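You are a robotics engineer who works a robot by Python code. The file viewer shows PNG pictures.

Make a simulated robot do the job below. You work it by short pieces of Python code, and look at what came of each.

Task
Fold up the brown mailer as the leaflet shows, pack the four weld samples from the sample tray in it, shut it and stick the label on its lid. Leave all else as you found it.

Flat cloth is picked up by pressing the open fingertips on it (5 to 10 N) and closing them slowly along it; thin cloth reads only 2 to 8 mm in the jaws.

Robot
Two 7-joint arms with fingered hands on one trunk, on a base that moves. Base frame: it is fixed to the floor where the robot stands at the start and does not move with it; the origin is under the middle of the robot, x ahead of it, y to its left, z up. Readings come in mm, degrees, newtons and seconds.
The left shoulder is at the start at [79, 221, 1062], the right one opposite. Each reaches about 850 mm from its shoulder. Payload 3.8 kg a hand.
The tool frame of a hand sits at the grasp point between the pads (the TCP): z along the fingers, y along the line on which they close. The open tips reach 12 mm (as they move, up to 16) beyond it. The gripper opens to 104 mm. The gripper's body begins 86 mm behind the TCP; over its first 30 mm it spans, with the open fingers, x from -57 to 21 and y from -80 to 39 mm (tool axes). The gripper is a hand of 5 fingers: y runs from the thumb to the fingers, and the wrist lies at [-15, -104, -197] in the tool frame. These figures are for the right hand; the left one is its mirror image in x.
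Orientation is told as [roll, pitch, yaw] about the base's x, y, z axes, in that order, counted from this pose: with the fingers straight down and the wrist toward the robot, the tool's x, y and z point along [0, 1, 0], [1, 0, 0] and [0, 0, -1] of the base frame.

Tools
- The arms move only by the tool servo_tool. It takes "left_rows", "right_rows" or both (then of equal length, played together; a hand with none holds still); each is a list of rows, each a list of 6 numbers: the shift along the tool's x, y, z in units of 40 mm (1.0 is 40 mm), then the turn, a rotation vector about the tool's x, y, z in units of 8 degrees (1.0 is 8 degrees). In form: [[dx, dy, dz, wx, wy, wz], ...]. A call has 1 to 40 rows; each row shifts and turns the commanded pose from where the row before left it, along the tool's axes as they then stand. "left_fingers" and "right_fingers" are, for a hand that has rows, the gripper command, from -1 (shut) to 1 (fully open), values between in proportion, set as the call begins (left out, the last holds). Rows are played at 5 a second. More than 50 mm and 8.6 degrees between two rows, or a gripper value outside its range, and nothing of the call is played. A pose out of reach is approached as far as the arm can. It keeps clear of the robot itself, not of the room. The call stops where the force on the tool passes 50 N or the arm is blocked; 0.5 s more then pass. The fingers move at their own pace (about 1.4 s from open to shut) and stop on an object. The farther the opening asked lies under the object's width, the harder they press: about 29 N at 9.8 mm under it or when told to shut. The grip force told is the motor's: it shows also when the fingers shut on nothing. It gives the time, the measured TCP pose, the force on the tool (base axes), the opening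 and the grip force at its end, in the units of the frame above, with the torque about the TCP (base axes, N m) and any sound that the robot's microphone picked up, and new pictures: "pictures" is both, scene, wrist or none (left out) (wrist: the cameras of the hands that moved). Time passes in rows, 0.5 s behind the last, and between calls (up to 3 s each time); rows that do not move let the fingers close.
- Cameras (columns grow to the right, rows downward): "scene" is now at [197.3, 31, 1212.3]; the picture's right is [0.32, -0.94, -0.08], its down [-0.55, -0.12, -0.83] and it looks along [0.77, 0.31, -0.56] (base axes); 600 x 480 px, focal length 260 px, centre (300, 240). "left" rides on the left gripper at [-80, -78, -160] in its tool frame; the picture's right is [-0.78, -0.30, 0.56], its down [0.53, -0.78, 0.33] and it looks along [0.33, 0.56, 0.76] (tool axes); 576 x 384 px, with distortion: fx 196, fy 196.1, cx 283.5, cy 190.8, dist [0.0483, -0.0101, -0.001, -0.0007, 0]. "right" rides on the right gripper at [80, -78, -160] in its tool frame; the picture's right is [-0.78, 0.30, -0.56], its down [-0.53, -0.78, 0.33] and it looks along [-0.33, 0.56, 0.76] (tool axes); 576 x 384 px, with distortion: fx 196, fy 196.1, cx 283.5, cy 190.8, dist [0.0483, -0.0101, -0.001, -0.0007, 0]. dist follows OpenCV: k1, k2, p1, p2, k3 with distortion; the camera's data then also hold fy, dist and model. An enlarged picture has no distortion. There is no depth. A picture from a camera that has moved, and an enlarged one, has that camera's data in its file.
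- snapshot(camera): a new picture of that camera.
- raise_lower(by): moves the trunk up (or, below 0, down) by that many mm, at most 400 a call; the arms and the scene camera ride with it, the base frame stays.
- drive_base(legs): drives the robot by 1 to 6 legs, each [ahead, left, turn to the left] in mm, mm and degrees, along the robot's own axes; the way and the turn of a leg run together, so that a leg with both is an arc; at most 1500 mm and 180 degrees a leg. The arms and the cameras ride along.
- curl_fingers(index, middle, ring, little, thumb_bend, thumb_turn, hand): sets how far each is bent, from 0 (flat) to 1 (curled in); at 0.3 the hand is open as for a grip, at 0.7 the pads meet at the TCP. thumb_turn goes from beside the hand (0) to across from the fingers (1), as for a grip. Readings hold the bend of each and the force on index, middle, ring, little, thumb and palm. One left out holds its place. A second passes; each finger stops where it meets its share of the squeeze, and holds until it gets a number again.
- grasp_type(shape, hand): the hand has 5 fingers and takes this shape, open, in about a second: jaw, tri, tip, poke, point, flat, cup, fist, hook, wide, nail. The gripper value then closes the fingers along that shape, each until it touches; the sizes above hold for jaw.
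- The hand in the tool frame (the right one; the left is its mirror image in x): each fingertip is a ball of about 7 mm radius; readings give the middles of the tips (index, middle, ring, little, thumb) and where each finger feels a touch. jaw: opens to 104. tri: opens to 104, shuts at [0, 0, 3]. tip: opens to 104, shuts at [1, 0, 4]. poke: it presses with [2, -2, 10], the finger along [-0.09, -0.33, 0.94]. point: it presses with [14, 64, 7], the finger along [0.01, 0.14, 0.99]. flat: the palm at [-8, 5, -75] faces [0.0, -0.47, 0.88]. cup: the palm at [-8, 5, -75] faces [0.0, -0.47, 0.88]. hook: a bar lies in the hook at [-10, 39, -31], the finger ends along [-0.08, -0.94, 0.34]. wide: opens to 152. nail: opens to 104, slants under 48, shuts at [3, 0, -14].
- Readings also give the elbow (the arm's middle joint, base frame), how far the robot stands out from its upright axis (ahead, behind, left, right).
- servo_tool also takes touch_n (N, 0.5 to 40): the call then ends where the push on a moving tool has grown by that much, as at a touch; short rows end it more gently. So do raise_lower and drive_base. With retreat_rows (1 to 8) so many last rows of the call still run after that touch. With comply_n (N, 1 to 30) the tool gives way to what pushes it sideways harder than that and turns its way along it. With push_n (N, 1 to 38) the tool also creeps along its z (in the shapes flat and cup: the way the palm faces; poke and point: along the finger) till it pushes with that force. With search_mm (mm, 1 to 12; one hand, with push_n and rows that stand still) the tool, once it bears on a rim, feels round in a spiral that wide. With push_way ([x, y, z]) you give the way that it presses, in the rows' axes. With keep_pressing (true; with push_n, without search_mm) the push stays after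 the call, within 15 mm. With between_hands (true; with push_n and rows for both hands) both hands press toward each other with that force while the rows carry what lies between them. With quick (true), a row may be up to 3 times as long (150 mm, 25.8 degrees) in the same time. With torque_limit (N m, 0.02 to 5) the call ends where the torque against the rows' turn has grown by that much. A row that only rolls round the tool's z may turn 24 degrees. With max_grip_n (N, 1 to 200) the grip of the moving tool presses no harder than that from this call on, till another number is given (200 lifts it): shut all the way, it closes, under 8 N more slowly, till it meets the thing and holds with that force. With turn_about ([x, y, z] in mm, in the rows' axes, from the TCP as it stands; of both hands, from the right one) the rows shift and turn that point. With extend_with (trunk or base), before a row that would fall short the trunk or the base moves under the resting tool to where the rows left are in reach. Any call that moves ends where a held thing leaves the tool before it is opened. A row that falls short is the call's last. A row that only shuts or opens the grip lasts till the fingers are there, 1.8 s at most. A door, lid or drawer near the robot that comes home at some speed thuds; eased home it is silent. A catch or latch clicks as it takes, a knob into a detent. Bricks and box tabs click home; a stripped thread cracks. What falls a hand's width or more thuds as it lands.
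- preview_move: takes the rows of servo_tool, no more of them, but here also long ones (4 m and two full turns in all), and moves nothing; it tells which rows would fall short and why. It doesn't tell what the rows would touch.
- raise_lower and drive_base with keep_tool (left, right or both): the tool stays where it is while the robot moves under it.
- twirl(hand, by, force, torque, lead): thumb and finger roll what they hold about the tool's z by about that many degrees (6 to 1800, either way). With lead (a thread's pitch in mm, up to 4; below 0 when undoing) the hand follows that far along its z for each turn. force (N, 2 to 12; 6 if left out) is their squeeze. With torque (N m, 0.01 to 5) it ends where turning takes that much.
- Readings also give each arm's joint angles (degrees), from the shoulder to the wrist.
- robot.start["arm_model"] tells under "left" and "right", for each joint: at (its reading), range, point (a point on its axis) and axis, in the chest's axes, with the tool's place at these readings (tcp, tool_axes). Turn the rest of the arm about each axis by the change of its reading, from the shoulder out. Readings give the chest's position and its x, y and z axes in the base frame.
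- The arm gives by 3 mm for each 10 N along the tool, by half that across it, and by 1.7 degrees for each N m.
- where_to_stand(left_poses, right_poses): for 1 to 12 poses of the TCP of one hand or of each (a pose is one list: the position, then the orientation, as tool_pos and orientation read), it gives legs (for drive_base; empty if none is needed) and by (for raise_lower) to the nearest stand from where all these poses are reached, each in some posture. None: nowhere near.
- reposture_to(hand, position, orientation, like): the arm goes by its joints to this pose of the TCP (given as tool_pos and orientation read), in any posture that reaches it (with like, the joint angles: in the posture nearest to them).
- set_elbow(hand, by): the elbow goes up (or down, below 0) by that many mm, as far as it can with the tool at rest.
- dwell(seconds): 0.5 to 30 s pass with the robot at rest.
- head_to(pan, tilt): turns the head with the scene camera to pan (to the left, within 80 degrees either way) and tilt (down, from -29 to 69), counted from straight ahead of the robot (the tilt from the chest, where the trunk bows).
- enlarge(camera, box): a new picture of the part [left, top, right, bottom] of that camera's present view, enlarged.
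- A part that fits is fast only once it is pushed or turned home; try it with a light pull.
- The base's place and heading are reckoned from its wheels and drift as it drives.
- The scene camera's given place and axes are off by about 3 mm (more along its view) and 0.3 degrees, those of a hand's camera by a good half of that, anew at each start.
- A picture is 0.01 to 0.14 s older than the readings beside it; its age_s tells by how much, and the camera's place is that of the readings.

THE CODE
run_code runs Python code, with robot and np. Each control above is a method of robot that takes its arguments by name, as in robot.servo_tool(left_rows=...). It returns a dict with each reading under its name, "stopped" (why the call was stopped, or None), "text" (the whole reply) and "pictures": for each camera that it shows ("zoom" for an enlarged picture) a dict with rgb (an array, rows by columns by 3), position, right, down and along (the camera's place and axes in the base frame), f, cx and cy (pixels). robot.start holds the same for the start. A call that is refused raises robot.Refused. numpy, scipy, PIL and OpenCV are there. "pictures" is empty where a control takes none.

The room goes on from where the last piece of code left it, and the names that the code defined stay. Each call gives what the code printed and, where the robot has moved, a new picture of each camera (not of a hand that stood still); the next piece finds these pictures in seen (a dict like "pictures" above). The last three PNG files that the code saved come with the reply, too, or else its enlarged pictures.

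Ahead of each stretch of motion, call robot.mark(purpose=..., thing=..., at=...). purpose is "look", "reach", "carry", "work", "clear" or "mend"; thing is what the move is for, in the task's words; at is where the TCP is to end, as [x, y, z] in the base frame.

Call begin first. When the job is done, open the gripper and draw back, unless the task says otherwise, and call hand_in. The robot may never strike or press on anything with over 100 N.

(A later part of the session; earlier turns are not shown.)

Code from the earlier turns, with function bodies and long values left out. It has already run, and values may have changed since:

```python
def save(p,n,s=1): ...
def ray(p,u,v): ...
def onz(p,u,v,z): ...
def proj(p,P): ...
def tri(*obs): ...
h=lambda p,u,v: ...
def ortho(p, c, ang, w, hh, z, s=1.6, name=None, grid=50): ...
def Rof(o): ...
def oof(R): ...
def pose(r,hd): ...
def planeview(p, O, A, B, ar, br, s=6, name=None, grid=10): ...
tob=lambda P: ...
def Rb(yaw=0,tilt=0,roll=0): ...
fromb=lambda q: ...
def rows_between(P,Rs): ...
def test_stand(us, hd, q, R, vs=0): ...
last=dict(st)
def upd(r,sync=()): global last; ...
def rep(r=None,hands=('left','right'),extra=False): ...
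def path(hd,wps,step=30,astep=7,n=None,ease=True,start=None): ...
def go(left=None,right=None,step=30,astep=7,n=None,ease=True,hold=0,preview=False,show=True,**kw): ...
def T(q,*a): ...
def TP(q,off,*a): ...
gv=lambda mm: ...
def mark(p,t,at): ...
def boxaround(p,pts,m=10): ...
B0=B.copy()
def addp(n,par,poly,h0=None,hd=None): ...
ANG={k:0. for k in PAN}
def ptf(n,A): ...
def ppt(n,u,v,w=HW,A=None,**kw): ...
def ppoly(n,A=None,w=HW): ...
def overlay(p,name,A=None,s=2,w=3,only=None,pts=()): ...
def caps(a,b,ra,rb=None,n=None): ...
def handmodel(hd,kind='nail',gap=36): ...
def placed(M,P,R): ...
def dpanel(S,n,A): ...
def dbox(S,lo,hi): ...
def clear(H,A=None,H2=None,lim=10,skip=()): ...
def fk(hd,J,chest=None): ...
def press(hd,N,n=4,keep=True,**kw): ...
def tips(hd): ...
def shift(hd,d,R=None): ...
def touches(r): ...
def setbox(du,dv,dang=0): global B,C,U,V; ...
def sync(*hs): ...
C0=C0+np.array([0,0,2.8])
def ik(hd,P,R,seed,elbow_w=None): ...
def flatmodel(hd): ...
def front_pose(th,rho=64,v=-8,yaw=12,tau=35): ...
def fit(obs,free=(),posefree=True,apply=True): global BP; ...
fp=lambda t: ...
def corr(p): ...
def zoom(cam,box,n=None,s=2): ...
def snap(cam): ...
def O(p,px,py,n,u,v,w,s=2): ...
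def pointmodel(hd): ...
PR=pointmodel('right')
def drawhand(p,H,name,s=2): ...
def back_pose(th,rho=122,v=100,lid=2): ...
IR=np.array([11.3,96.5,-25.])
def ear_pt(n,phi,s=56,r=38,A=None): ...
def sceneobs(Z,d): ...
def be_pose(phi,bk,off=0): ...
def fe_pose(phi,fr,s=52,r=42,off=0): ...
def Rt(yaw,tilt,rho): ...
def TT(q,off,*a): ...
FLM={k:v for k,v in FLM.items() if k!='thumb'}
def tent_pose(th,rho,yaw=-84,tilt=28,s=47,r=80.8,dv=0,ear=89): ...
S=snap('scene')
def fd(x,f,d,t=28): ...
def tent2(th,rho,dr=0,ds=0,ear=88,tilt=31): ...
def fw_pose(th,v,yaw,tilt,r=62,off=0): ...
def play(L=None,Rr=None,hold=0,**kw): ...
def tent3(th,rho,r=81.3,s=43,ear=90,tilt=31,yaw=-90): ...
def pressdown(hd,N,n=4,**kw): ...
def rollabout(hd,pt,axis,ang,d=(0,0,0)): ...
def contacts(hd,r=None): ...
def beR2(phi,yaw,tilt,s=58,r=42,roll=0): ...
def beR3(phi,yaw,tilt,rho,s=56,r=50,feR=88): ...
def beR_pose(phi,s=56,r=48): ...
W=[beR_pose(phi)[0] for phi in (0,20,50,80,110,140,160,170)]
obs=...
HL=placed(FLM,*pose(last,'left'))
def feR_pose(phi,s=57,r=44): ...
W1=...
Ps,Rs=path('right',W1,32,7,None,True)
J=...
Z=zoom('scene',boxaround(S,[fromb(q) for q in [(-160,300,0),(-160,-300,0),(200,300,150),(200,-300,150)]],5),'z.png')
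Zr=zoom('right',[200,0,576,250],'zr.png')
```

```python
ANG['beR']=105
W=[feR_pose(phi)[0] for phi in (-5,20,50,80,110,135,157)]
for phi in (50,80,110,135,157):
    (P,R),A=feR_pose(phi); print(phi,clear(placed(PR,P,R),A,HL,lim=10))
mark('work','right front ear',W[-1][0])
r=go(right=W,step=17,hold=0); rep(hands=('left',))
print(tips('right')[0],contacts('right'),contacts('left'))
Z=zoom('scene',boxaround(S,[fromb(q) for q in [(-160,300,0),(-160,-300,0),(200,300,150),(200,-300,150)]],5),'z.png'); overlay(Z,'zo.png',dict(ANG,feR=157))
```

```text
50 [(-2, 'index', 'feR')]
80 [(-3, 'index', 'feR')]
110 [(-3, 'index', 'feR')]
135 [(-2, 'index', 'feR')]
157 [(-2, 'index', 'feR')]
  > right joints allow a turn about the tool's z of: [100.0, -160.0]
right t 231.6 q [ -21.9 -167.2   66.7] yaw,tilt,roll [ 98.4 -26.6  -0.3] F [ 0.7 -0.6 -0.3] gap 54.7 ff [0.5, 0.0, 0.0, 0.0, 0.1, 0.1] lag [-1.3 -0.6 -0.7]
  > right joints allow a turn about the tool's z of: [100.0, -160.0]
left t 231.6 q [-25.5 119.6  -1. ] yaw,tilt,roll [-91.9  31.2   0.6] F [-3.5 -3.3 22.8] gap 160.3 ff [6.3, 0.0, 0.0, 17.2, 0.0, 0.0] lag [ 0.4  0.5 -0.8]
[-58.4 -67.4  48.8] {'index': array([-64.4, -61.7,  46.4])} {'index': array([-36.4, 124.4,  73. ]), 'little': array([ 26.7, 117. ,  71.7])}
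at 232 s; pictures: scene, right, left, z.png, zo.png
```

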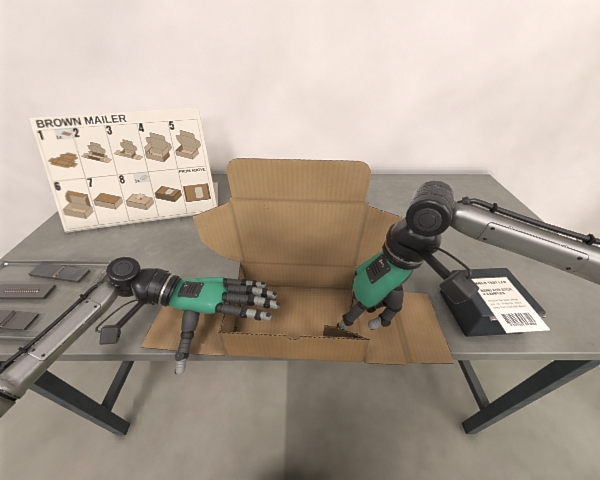

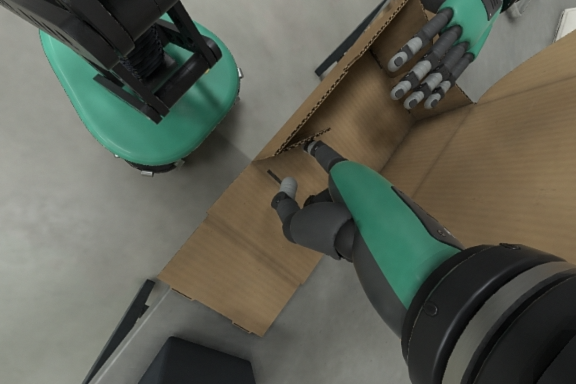

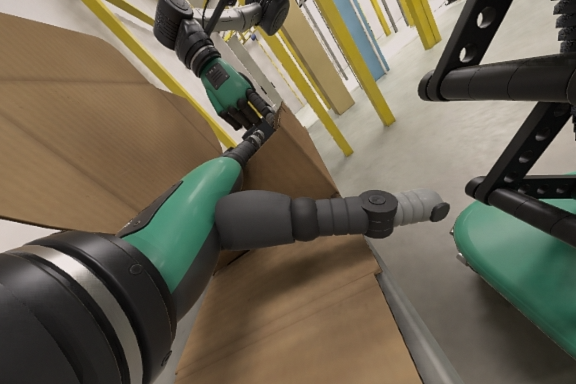

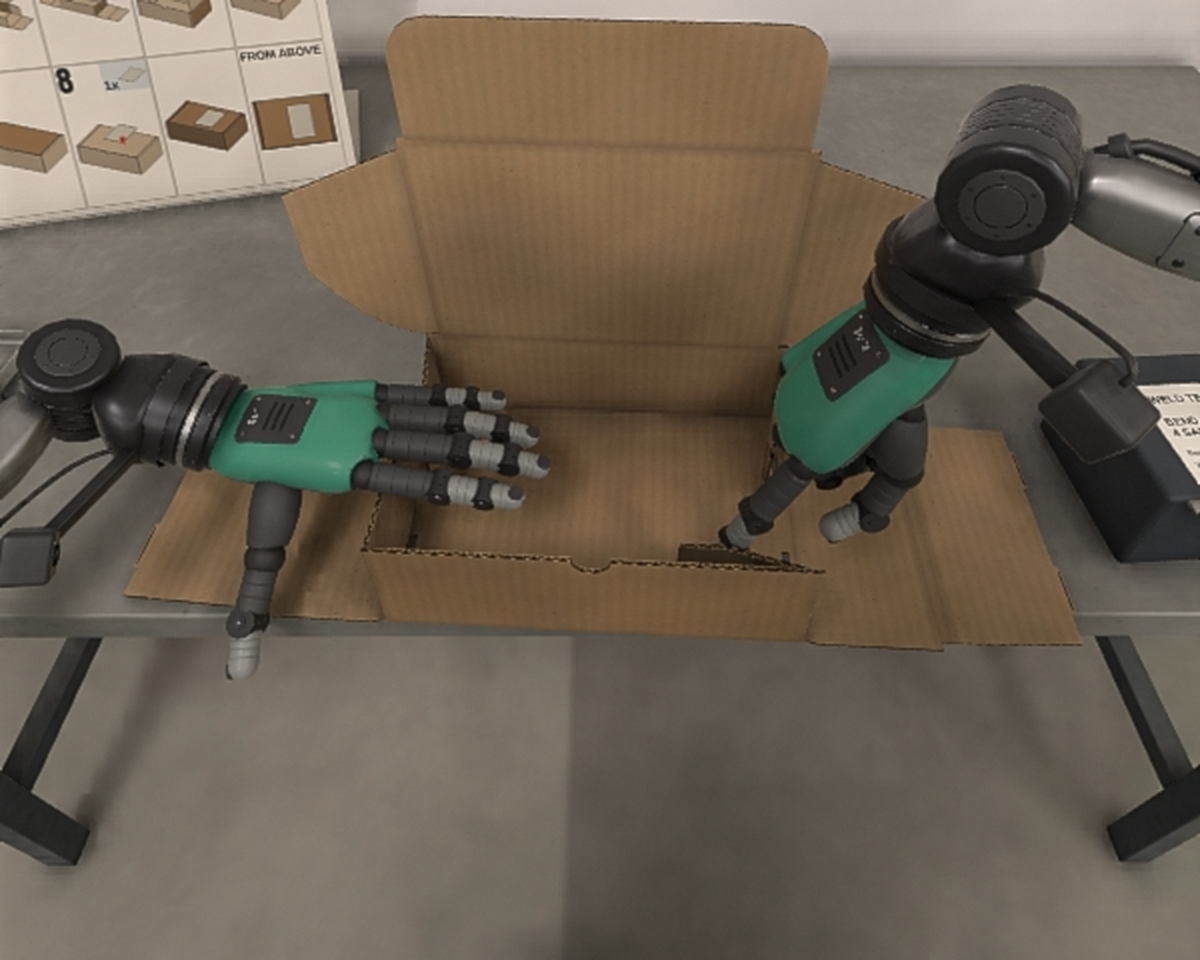

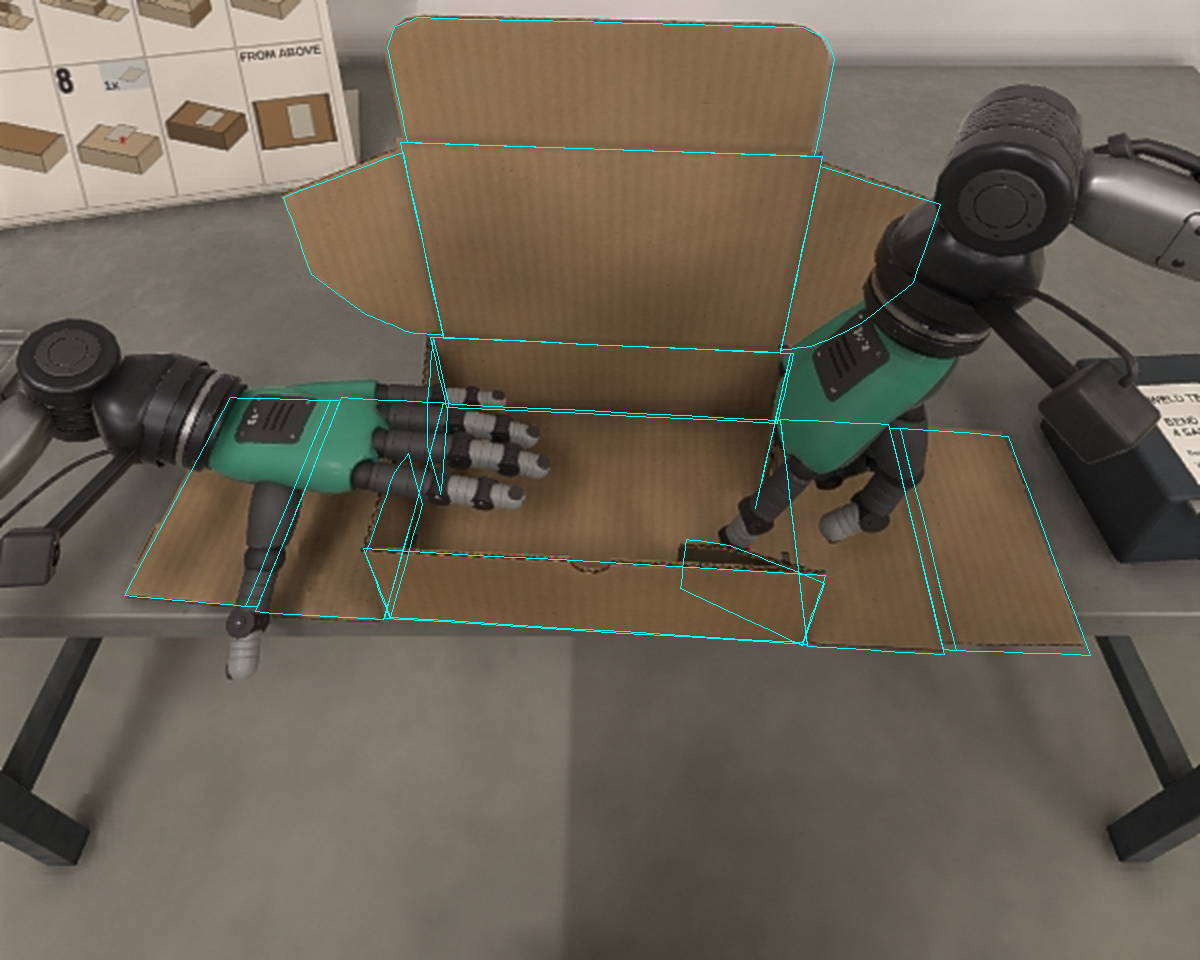

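```python
obs=[(Z,126,595,2,'siL',-76.5,286,3),(Z,1082,644,2,'siR',-76.5,-286,3),(Z,1002,432,2,'siR',76.5,-286,3),(Z,943,650,2,'soR',-81.4,-202.6,3),(Z,363,549,2,'front',-158.4,122.1,1.5),(Z,824,572,2,'front',-158.4,-122.1,1.5),(Z,428,335,2,'back',158.4,122.1,1.5),(Z,788,346,2,'back',158.4,-122.1,1.5),(Z,679,545,2,'feR',-140,-198.6,1.5)]
fit(obs,('back','front','feR'))
HL=placed(FLM,*pose(last,'left'))
ANG['feR']=88
W1=[feR_pose(phi,r=46)[0] for phi in (130,100,74)]+[TP((-16,-146,86),IR,72,-28),TP((-4,-112,100),IR,58,-34),TP((4,-78,92),IR,48,-36)]
Ps,Rs=path('right',W1,28,7,None,True)
J=np.array(last['right_joint angles'])
for P,R in zip(Ps,Rs):
    J,e,el=ik('right',P,R,J); print(tob(P+R@IR).round(),clear(placed(PR,P,R),ANG,HL,lim=8),J.round(),round(e,1))
mark('reach','right back ear',W1[-1][0])
r=go(right=W1,step=28); rep(hands=('left',))
print(tips('right')[0],contacts('left'))
Z=zoom('scene',boxaround(S,[fromb(q) for q in [(-160,300,0),(-160,-300,0),(200,300,150),(200,-300,150)]],5),'z.png'); overlay(Z,'zo.png')
Zr=zoom('right',[130,60,490,300],'zr.png'); overlay(Zr,'zro.png')
```

```text
pose [-128.4   -0.8   -3.2] {'back': np.float64(91.3), 'front': np.float64(91.0), 'feR': np.float64(163.5)} res [1.6 2.  1.5 1.5 1.  0.3 1.1 1.2 0.6]
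[-52. -74.  45.] [(0, 'thumb', 'feR'), (1, 'others', 'feR')] [ 77.  53. -73. 116.  84. -86. -35.] 0.0
[-42. -83.  46.] [(8, 'others', 'feR')] [ 77.  55. -73. 115.  85. -85. -37.] 0.0
[ -27. -103.   47.] [(-3, 'index', 'feR')] [ 76.  58. -71. 113.  87. -83. -40.] 0.0
[ -23. -127.   46.] [(-8, 'index', 'feR')] [ 74.  63. -71. 114.  88. -81. -41.] 0.0
[ -27. -146.   49.] [] [ 74.  68. -70. 116.  89. -80. -39.] 0.0
[ -22. -145.   64.] [] [ 76.  68. -70. 118.  88. -83. -30.] 0.0
[ -18. -145.   78.] [] [ 78.  68. -69. 120.  88. -86. -21.] 0.0
[ -13. -138.   89.] [] [ 80.  65. -69. 121.  87. -90. -12.] 0.0
[  -8. -124.   95.] [] [ 82.  60. -69. 120.  86. -94.  -2.] 0.0
[  -3. -108.   99.] [] [ 84.  56. -70. 119.  86. -98.   8.] 0.0
[  2. -88.  94.] [] [ 85.  51. -71. 118.  85. -99.  17.] 0.0
[  4. -78.  92.] [] [  85.   48.  -72.  117.   85. -100.   21.] 0.0
  > right joints allow a turn about the tool's z of: [150.0, -130.0]
right t 234.6 q [ -48.1 -152.2  128.8] yaw,tilt,roll [ 47.6 -35.8  -0.2] F [0.2 0.3 0.8] gap 51.2 ff [0.0, 0.0, 0.1, 0.0, 0.0, 0.0] lag [-1.5 -2.3 -0.3]
  > right joints allow a turn about the tool's z of: [150.0, -130.0]
left t 234.6 q [-27.2 117.8  -2. ] yaw,tilt,roll [-92.3  31.2   0.4] F [-3.3  0.4 19.3] gap 164.0 ff [6.1, 0.1, 0.1, 13.8, 0.0, 0.1] lag [1.  1.1 0.2]
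[  5.9 -75.6  93.1] {'index': array([-37.6, 124.3,  74. ]), 'little': array([ 23.9, 116.1,  72.9])}
at 235 s; pictures: scene, right, left, zo.png, zr.png, zro.png
```

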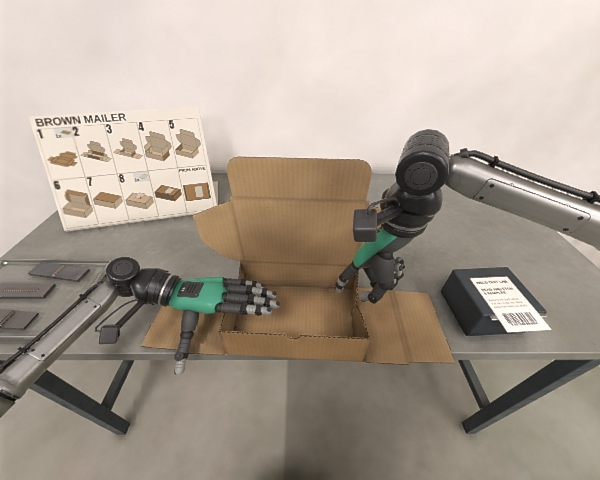

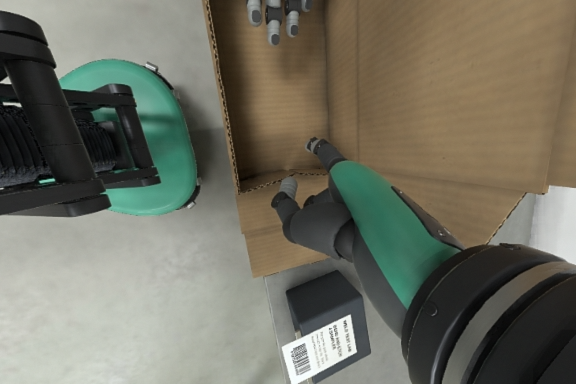

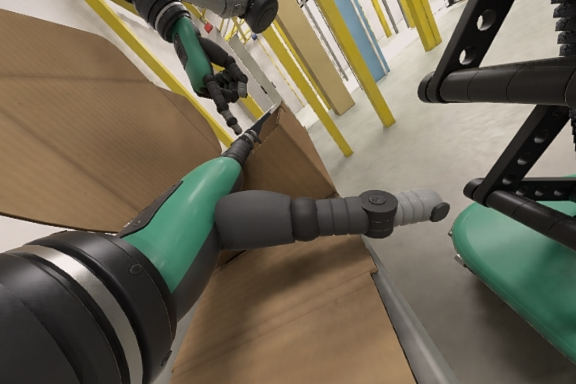

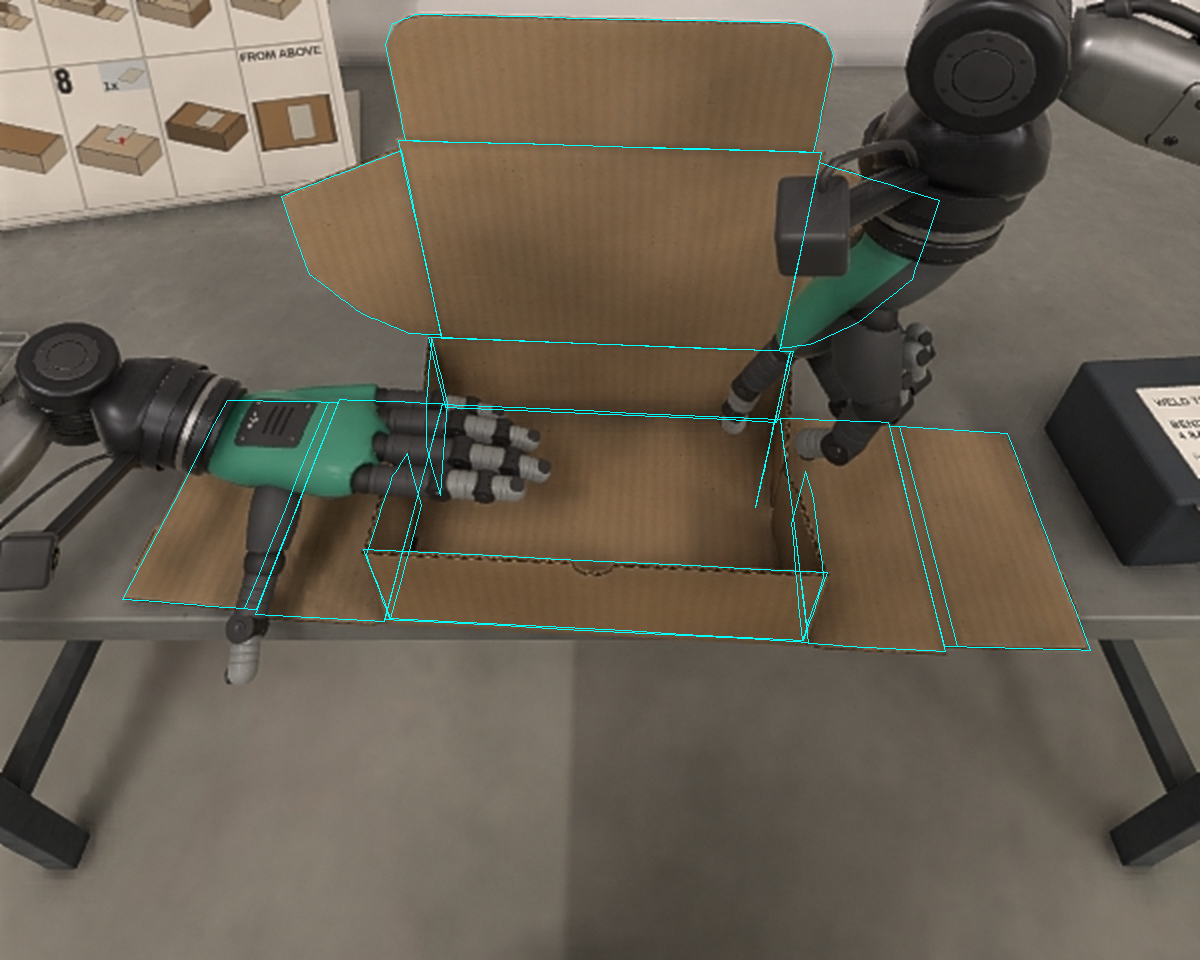

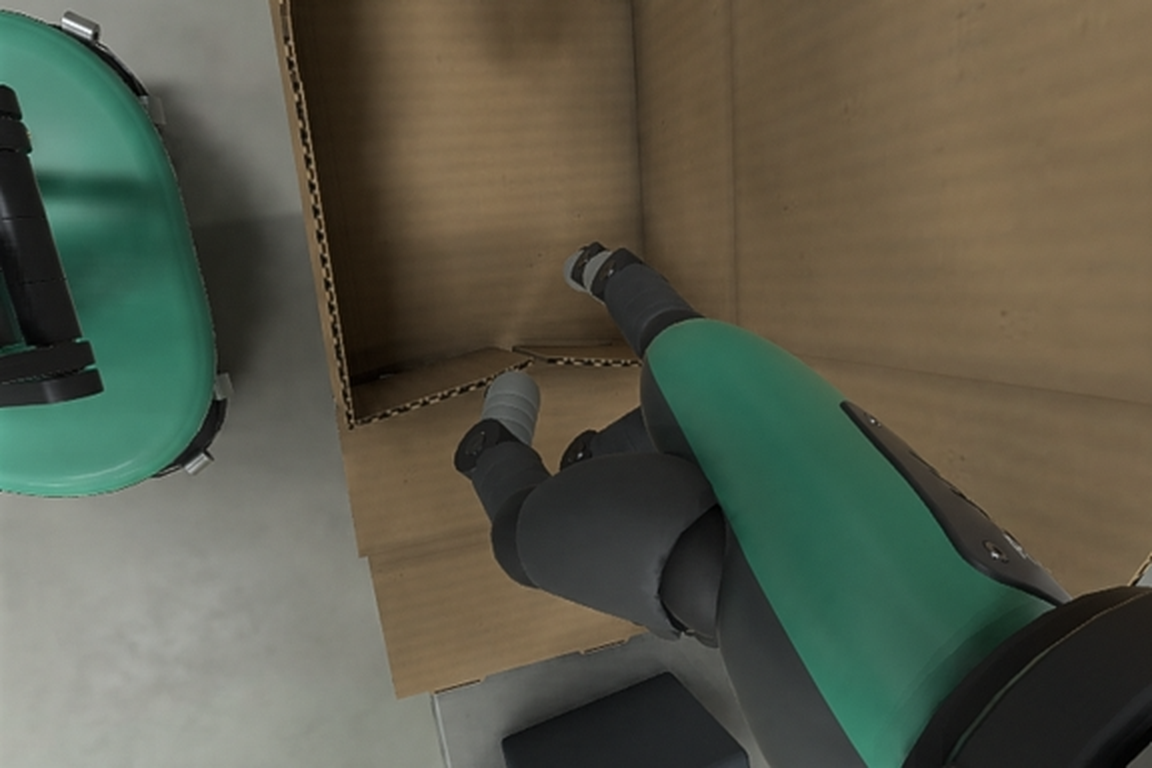

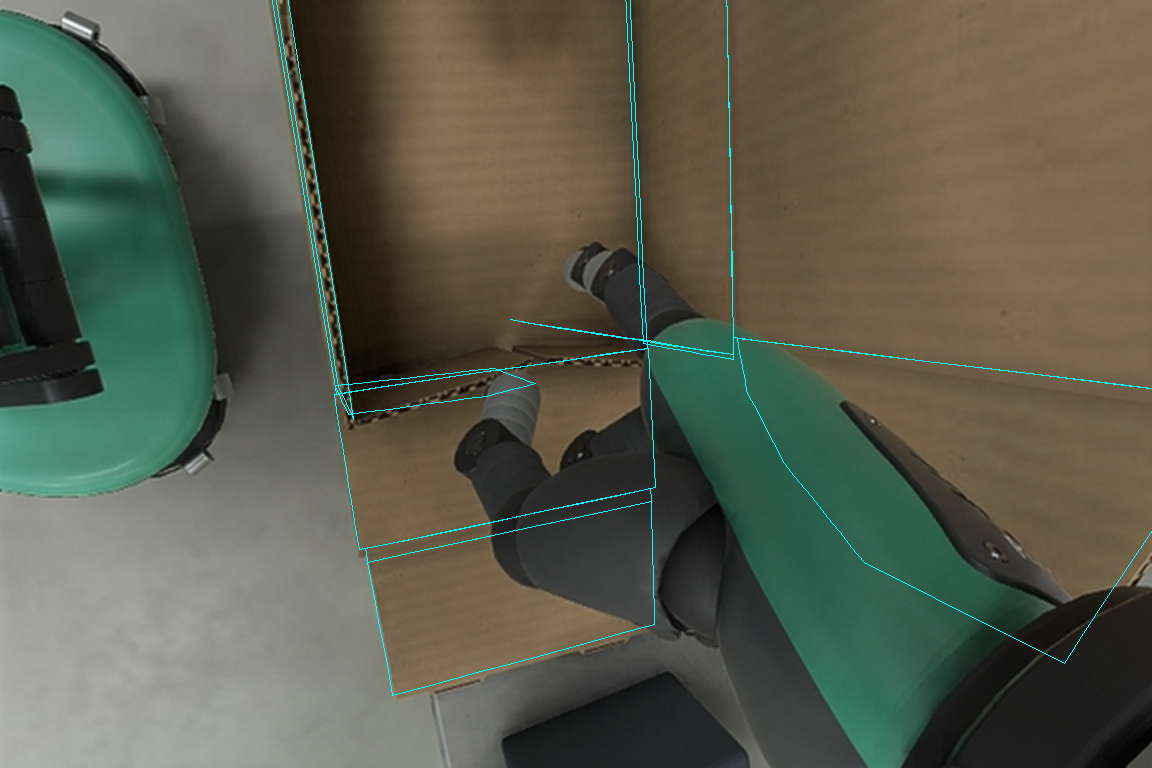

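```python
sync('left')
W=[rollabout('left',(-5,121,73),(0,-1,0),1.0)]
mark('work','left ears',W[0][0])
r=go(left=W,n=1,ease=False,hold=1,push_n=20,push_way=list(W[0][1].T@np.array([0,0,-1.])),keep_pressing=True); sync('left'); print(contacts('left'))
ANG.update(feR=98,beR=98)
W=[TP((1,-84,66),IR,56,-40),TP((0,-98,50),IR,62,-43),TP((0,-116,49),IR,62,-43),TP((0,-129,49),IR,62,-43)]
Ps,Rs=path('right',W,12,7,None,True)
J=np.array(last['right_joint angles'])
for P,R in zip(Ps,Rs):
    J,e,el=ik('right',P,R,J); print(tob(P+R@IR).round(),clear(placed(PR,P,R),ANG,HL,lim=8),J.round(),round(e,1))
```

```text
> left joints allow a turn about the tool's z of: [110.0, -220.0]
left t 235.5 q [-24.5 117.9  -1.3] yaw,tilt,roll [-93.   31.2   1.3] F [-2.2 -0.6 20.9] gap 156.2 ff [5.3, 0.0, 0.0, 15.6, 0.0, 0.0] lag [-1.3 -0.  -1.1]
{'index': array([-38.7, 124. ,  73.3]), 'little': array([ 24.4, 114.8,  72. ])}
[  4. -78.  92.] [] [  85.   48.  -71.  117.   85. -100.   22.] 0.0
[  3. -79.  86.] [] [  85.   48.  -72.  116.   84. -101.   19.] 0.0
[  2. -82.  74.] [] [  85.   47.  -73.  114.   84. -101.   15.] 0.0
[  1. -86.  64.] [] [  84.   46.  -75.  113.   83. -102.   11.] 0.0
[  0. -93.  55.] [] [  84.   46.  -76.  111.   82. -102.    7.] 0.0
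[  -0. -102.   50.] [(2, 'index', 'beR'), (3, 'index', 'feR')] [  84.   46.  -76.  111.   82. -102.    4.] 0.0
[   0. -113.   49.] [(-6, 'index', 'beR'), (-5, 'index', 'feR')] [  84.   48.  -76.  111.   82. -102.    2.] 0.0
[   0. -124.   49.] [(0, 'index', 'beR'), (2, 'index', 'feR')] [  84.   50.  -76.  112.   82. -102.    1.] 0.0
[   0. -129.   49.] [(6, 'index', 'beR'), (7, 'index', 'feR')] [  84.   51.  -76.  112.   82. -102.    1.] 0.0
at 236 s; pictures: scene, left
```

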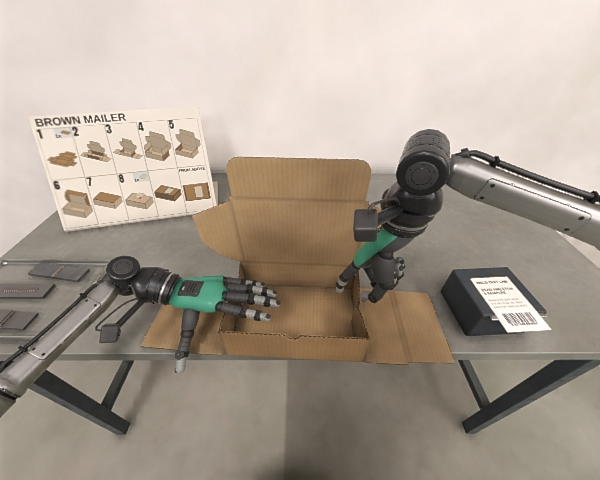

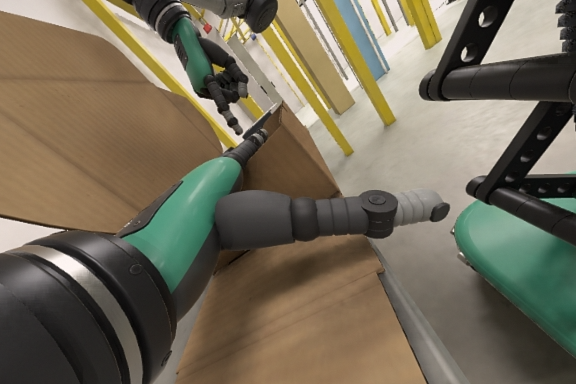

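```python
W=[TP((1,-84,66),IR,56,-40),TP((0,-98,50),IR,62,-43),TP((0,-116,49),IR,62,-43),TP((0,-129,49),IR,62,-43)]
mark('work','right ears',W[-1][0])
r=go(right=W,step=14,hold=1); print(contacts('right'),tips('right')[0])
Zr=zoom('right',[130,60,490,300],'zr0.png')
W=[TP((0,-112,62),IR,62,-42),TP((0,-108,98),IR,58,-36)]
mark('clear','right ears',W[-1][0])
r=go(right=W,step=20); rep(hands=('left',)); print(contacts('left'))
Z=zoom('scene',boxaround(S,[fromb(q) for q in [(-160,300,0),(-160,-300,0),(200,300,150),(200,-300,150)]],5),'z.png')
Zr=zoom('right',[130,60,490,300],'zr.png')
```

```text
> right joints allow a turn about the tool's z of: [150.0, -110.0]
right t 237.6 q [ -29.9 -209.3   95.4] yaw,tilt,roll [ 61.8 -42.7  -0.1] F [0.2 0.5 0.6] gap 50.0 ff [0.0, 0.0, 0.0, 0.1, 0.0, 0.1] lag [-1.3 -2.4  1.1]
{} [   0.2 -130.1   47.4]
  > right joints allow a turn about the tool's z of: [160.0, -120.0]
right t 238.9 q [ -38.4 -190.8  135.5] yaw,tilt,roll [ 57.9 -35.7  -0.3] F [ 0.4 -0.4  0.4] gap 51.5 ff [0.1, 0.1, 0.0, 0.0, 0.0, 0.0] lag [-1.2 -1.9 -1. ]
  > right joints allow a turn about the tool's z of: [160.0, -120.0]
left t 238.9 q [-24.1 118.1  -1.2] yaw,tilt,roll [-92.6  31.4   1.1] F [ 0.8 -1.9 23.7] gap 148.8 ff [10.6, 0.0, 0.0, 12.4, 0.0, 0.1] lag [-0.4 -0.2 -0.1]
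{'index': array([-38.7, 123.5,  73. ]), 'little': array([ 25.3, 116.4,  71.7])}
at 239 s; pictures: scene, right, left, zr0.png, z.png, zr.png
```

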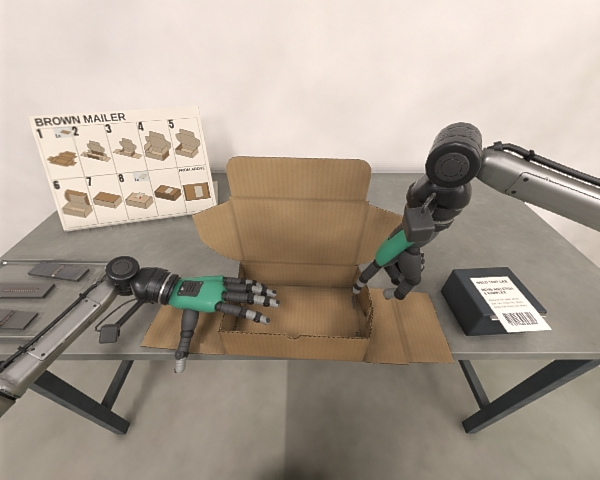

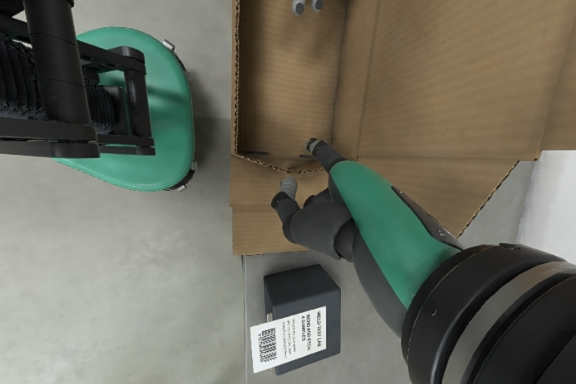

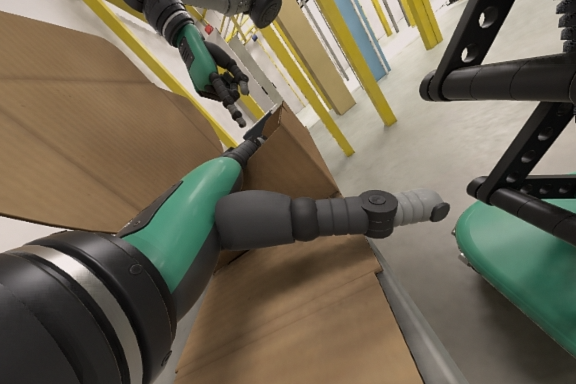

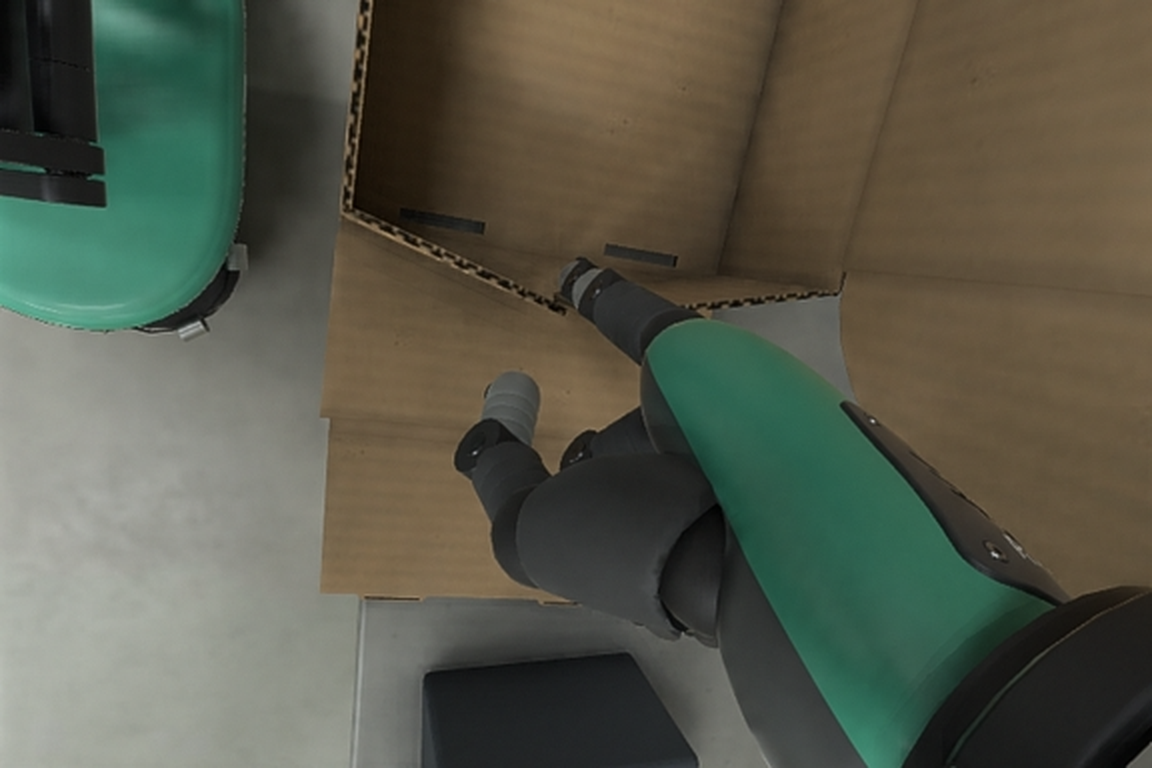

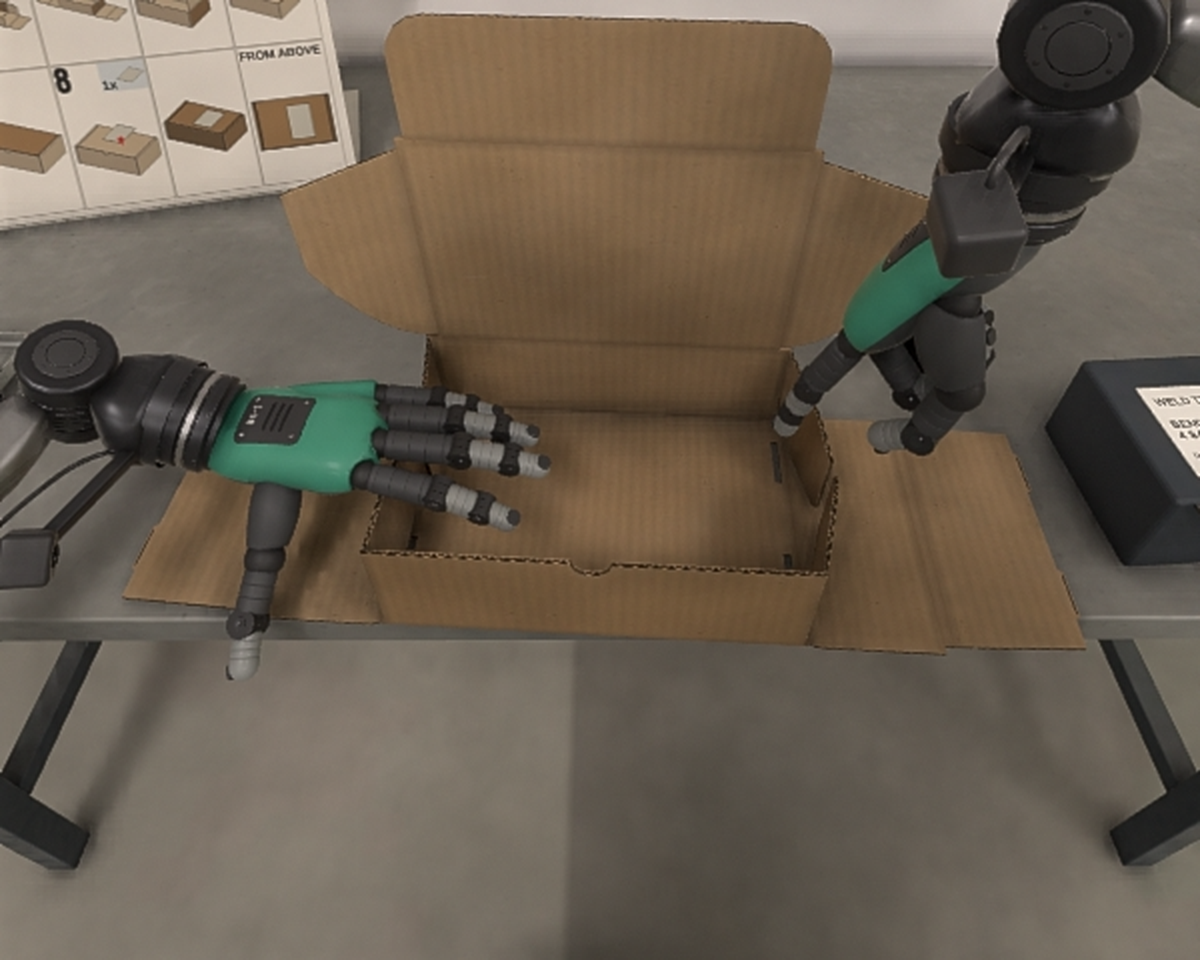

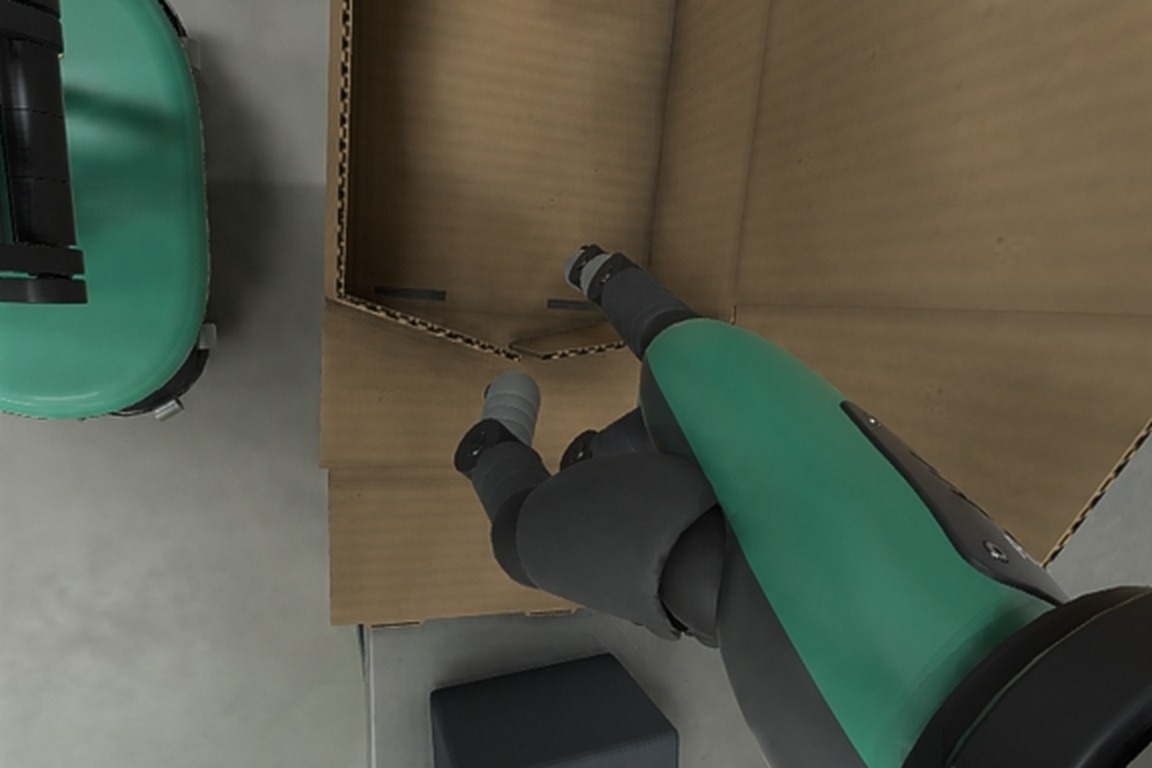

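```python
obs=[(Z,123,598,2,'siL',-76.5,286,3),(Z,1085,648,2,'siR',-76.5,-286,3),(Z,1007,435,2,'siR',76.5,-286,3),(Z,945,654,2,'soR',-81.4,-202.6,3),(Z,362,551,2,'front',-158.4,122.1,1.5),(Z,828,574,2,'front',-158.4,-122.1,1.5),(Z,428,336,2,'back',158.4,122.1,1.5),(Z,791,349,2,'back',158.4,-122.1,1.5),(Z,835,478,2,'feR',-140,-198.6,1.5),(Z,815,505,2,'beR',83.4,-198.6,1.5),
(Zr,330,625,2,'siR',-76.5,-286,3),(Zr,320,467,2,'soR',-81.4,-202.6,3),(Zr,340,297,2,'front',-158.4,-122.1,1.5),(Zr,521,358,2,'feR',-140,-198.6,1.5),(Zr,543,356,2,'beR',140,-198.6,1.5),(Zr,510,344,2,'beR',83.4,-198.6,1.5)]
ANG.update(feR=76,beR=76)
fit(obs,('back','front','feR','beR'))
overlay(Zr,'zro.png',pts=[tips('right')[0]])
print('table edge check',[((onz(Zr,x/2-.25,y/2-.25,C0[2])-C0)@B0).round(1) for x,y in ((366,650),(372,760),(362,650))])
print('flap corners (table frame)',[((fromb(q)-C0)@B0).round(1) for q in ((-76.5,-286,0),(-78.4,-210,0))])
```

```text
pose [-127.9   -0.7   -3.1] {'back': np.float64(91.0), 'front': np.float64(91.3), 'feR': np.float64(74.9), 'beR': np.float64(75.5)} res [1.  2.6 2.4 2.2 0.4 0.6 1.3 1.  1.8 2.7 1.2 1.5 1.2 1.2 0.5 2.1]
table edge check [array([-201. , -300.4,    0. ]), array([-199.1, -365.7,    0. ]), array([-203. , -300.1,    0. ])]
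flap corners (table frame) [array([-219.9, -282.1,    0. ]), array([-217.7, -206.1,    0. ])]
at 239 s; pictures: zro.png
```

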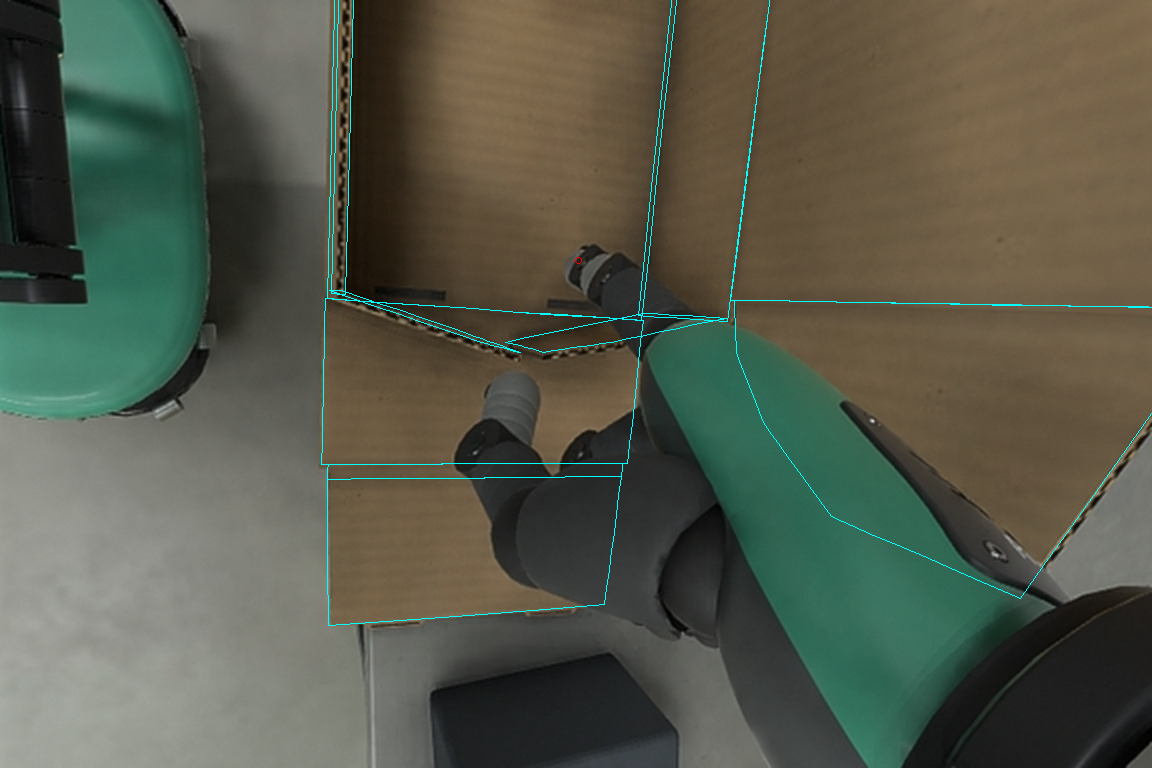

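```python
tb=lambda q: tob(C0+B0@np.array(q,float))
def dtable(H):
    return min(dbox(S_,(-201,-727,-28),(490,727,0)) for S_ in H.values())
def so_pose(th,u,yaw,tilt,r=140,off=0):
    A=dict(ANG,soR=th,feR=90,beR=90)
    return TP(ppt('siR',u,-124.6-r,-7.5-off,A),IR,yaw,tilt),A
q0=tb((-211,-262,-13)); print(q0)
WA=[TP((0,-150,96),IR,60,-30),TP((0,-162,70),IR,60,-28),TP((0,-156,50),IR,60,-28),TP((0,-132.5,50),IR,60,-28)]
WB=[TP((-15,-165,58),IR,58,-22),TP((-70,-225,52),IR,50,0),TP((-108,-275,22),IR,42,22),TP(q0+np.array([-22,-19,0]),IR,40,32),TP(q0,IR,40,32)]
LIFT=((3,-69,40,32),(10,-66,40,32),(18,-56,40,29),(30,-54,42,22),(45,-52,50,12),(60,-46,66,6),(75,-36,80,5),(90,-25,90,5))
J=np.array(last['right_joint angles'])
A=dict(ANG,feR=90,beR=90)
Ps,Rs=path('right',WA+WB,35,8,None,False)
for P,R in zip(Ps,Rs):
    J,e,el=ik('right',P,R,J); H=placed(PR,P,R); print(tob(P+R@IR).round(),[c for c in clear(H,A,HL,lim=8) if c[2]!='table'],round(dtable(H)),J.round(),round(e,1))
for th,u,yaw,tilt in LIFT:
    (P,R),A=so_pose(th,u,yaw,tilt); J,e,el=ik('right',P,R,J); H=placed(PR,P,R)
    print(th,tob(P+R@IR).round(),[c for c in clear(H,A,HL,lim=8) if c[2]!='table'],round(dtable(H)),J.round(),round(e,1),el.round())
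```

```text
[ -68.7 -265.5  -13. ]
[  -1. -108.   98.] [] 92 [  86.   54.  -71.  117.   87. -100.    7.] 0.0
[  -0. -138.   97.] [] 91 [ 83.  63. -69. 120.  87. -94.  -1.] 0.0
[   0. -158.   79.] [] 73 [ 80.  69. -70. 122.  86. -87.  -6.] 0.0
[  -0. -153.   50.] [] 44 [ 77.  69. -72. 122.  83. -83.  -6.] 0.0
[  -6. -145.   53.] [] 48 [ 76.  70. -72. 124.  83. -80.  -4.] 0.0
[ -20. -171.   57.] [] 52 [ 74.  83. -72. 130.  85. -69.  -7.] 0.0
[ -38. -190.   55.] [] 51 [ 71.  96. -76. 136.  86. -54. -12.] 0.0
[ -57. -211.   53.] [(6, 'others', 'dispenser')] 49 [ 70. 107. -84. 139.  91. -39. -22.] 0.0
[ -74. -230.   49.] [(8, 'palm', 'dispenser'), (9, 'others', 'dispenser')] 46 [ 72. 115. -95. 139. 101. -26. -39.] 0.0
[ -86. -247.   39.] [] 42 [  84.  120. -115.  136.  115.  -22.  -63.] 0.0
[ -99. -264.   29.] [] 44 [ 102.  130. -133.  131.  125.  -27.  -83.] 0.0
[-103. -277.   13.] [] 41 [ 114.  138. -145.  124.  131.  -33.  -97.] 0.0
[ -92. -283.   -9.] [] 27 [ 108.  125. -147.  119.  164.  -28. -124.] 22.6
[ -69. -265.  -13.] [(2, 'index', 'siR')] 3 [ 109.  119. -147.  120.  164.  -22. -121.] 36.2
3 [ -69. -265.   -0.] [(-4, 'index', 'siR')] 4 [ 109.  121. -147.  121.  164.  -23. -121.] 27.6 [-496. -509.  282.]
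10 [ -66. -264.   17.] [(-3, 'index', 'siR'), (16, 'others', 'dispenser')] 15 [ 110.  123. -147.  122.  164.  -24. -121.] 16.7 [-502. -505.  278.]
18 [ -56. -261.   36.] [(-3, 'index', 'siR'), (7, 'others', 'dispenser'), (13, 'palm', 'dispenser')] 25 [ 110.  122. -145.  124.  164.  -21. -119.] 0.0 [-499. -507.  280.]
30 [ -54. -250.   64.] [(-3, 'index', 'siR'), (2, 'others', 'dispenser'), (5, 'palm', 'dispenser')] 50 [  88.  118. -121.  132.  156.  -16. -102.] 0.0 [-479. -520.  338.]
45 [ -52. -230.   94.] [(-3, 'index', 'siR'), (4, 'others', 'dispenser')] 84 [ 66. 116. -88. 136. 131. -23. -66.] 0.0 [-448. -524.  386.]
60 [ -46. -202.  118.] [(-3, 'index', 'siR')] 105 [ 68. 105. -75. 129. 124. -44. -58.] 0.0 [-401. -535.  362.]
75 [ -36. -170.  134.] [(-2, 'index', 'siR')] 117 [ 72.  91. -71. 120. 122. -58. -60.] 0.0 [-338. -535.  329.]
90 [ -25. -134.  141.] [(-2, 'index', 'siR')] 124 [ 76.  78. -70. 112. 121. -66. -62.] 0.0 [-280. -520.  305.]
at 239 s; pictures: none, as the robot has not moved
```

```python
J0=np.array(last['right_joint angles']); print(J0,tob(last['right_elbow']),last['chest position'])
for yaw,tilt in ((40,32),(48,30),(55,28)):
    P,R=TP(q0,IR,yaw,tilt); H=placed(PR,P,R)
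    print(yaw,tilt,'table',round(dtable(H)),[c for c in clear(H,dict(ANG,feR=90,beR=90),HL,lim=8) if c[2]!='table'])
    for ew in (60,100,150,200,250):
        J,e,el=ik('right',P,R,np.array([0,70,-20,120,80,-50,-30.]),elbow_w=ew); print('   ',ew,J.round(),round(e,1),el.round())
go(right=WA+WB+[so_pose(*x)[0] for x in LIFT],step=45,astep=8.4,preview=True)
```

```text
[ 85.6  53.5 -70.8 117.1  86.2 -99.8   6.7] [-172.3 -452.3  296.7] [135.7, 238.0, 1136.8]
40 32 table 3 [(2, 'index', 'siR')]
    60 [-17.  -8.  46. 114.  82. -82. -88.] 0.0 [-491. -229.   60.]
    100 [-32.  10.  33. 114.  99. -61. -88.] 0.0 [-544. -319.  100.]
    150 [-42.  27.  25. 114. 116. -45. -95.] 0.0 [-552. -397.  150.]
    200 [ -50.   43.   21.  114.  140.  -32. -110.] 0.0 [-532. -458.  200.]
    250 [ -56.   54.   19.  114.  164.  -27. -128.] 0.8 [-505. -491.  235.]
48 30 table 3 [(1, 'index', 'siR'), (12, 'palm', 'dispenser'), (13, 'others', 'dispenser')]
    60 [-17.   2.  42. 110.  85. -84. -87.] 0.0 [-486. -280.   60.]
    100 [-29.  18.  32. 110. 100. -66. -88.] 0.0 [-522. -355.  100.]
    150 [-38.  33.  26. 110. 116. -51. -93.] 0.0 [-527. -422.  150.]
    200 [ -46.   47.   21.  110.  136.  -40. -105.] 0.0 [-509. -473.  200.]
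    250 [ -56.   62.   20.  110.  163.  -33. -125.] 0.0 [-471. -511.  250.]
55 28 table 3 [(0, 'index', 'siR'), (0, 'palm', 'dispenser'), (1, 'others', 'dispenser')]
    60 [-15.   9.  40. 106.  86. -88. -87.] 0.0 [-470. -311.   60.]
    100 [-26.  23.  31. 106. 100. -72. -87.] 0.0 [-500. -379.  100.]
    150 [-34.  38.  25. 106. 115. -58. -92.] 0.0 [-503. -439.  150.]
    200 [ -42.   51.   21.  106.  133.  -47. -102.] 0.0 [-486. -484.  200.]
    250 [ -52.   65.   19.  106.  155.  -39. -117.] 0.0 [-452. -517.  250.]
21 rows: right hand would fall short: row 11, 12 (row 11: joint 3, 5 at its end (1 is at the shoulder); short by 23.0 mm and 4.0 degrees; another posture of the arm reaches the last pose; with extend_with the robot looks for a place from which the rows are in reach)
right fingertips at the last pose, as now bent (base frame): [[550.0, 190.0, 941.0], [587.0, 83.0, 956.0], [602.0, 82.0, 960.0], [613.0, 85.0, 966.0], [552.0, 123.0, 936.0]]
at 239 s; pictures: scene
```

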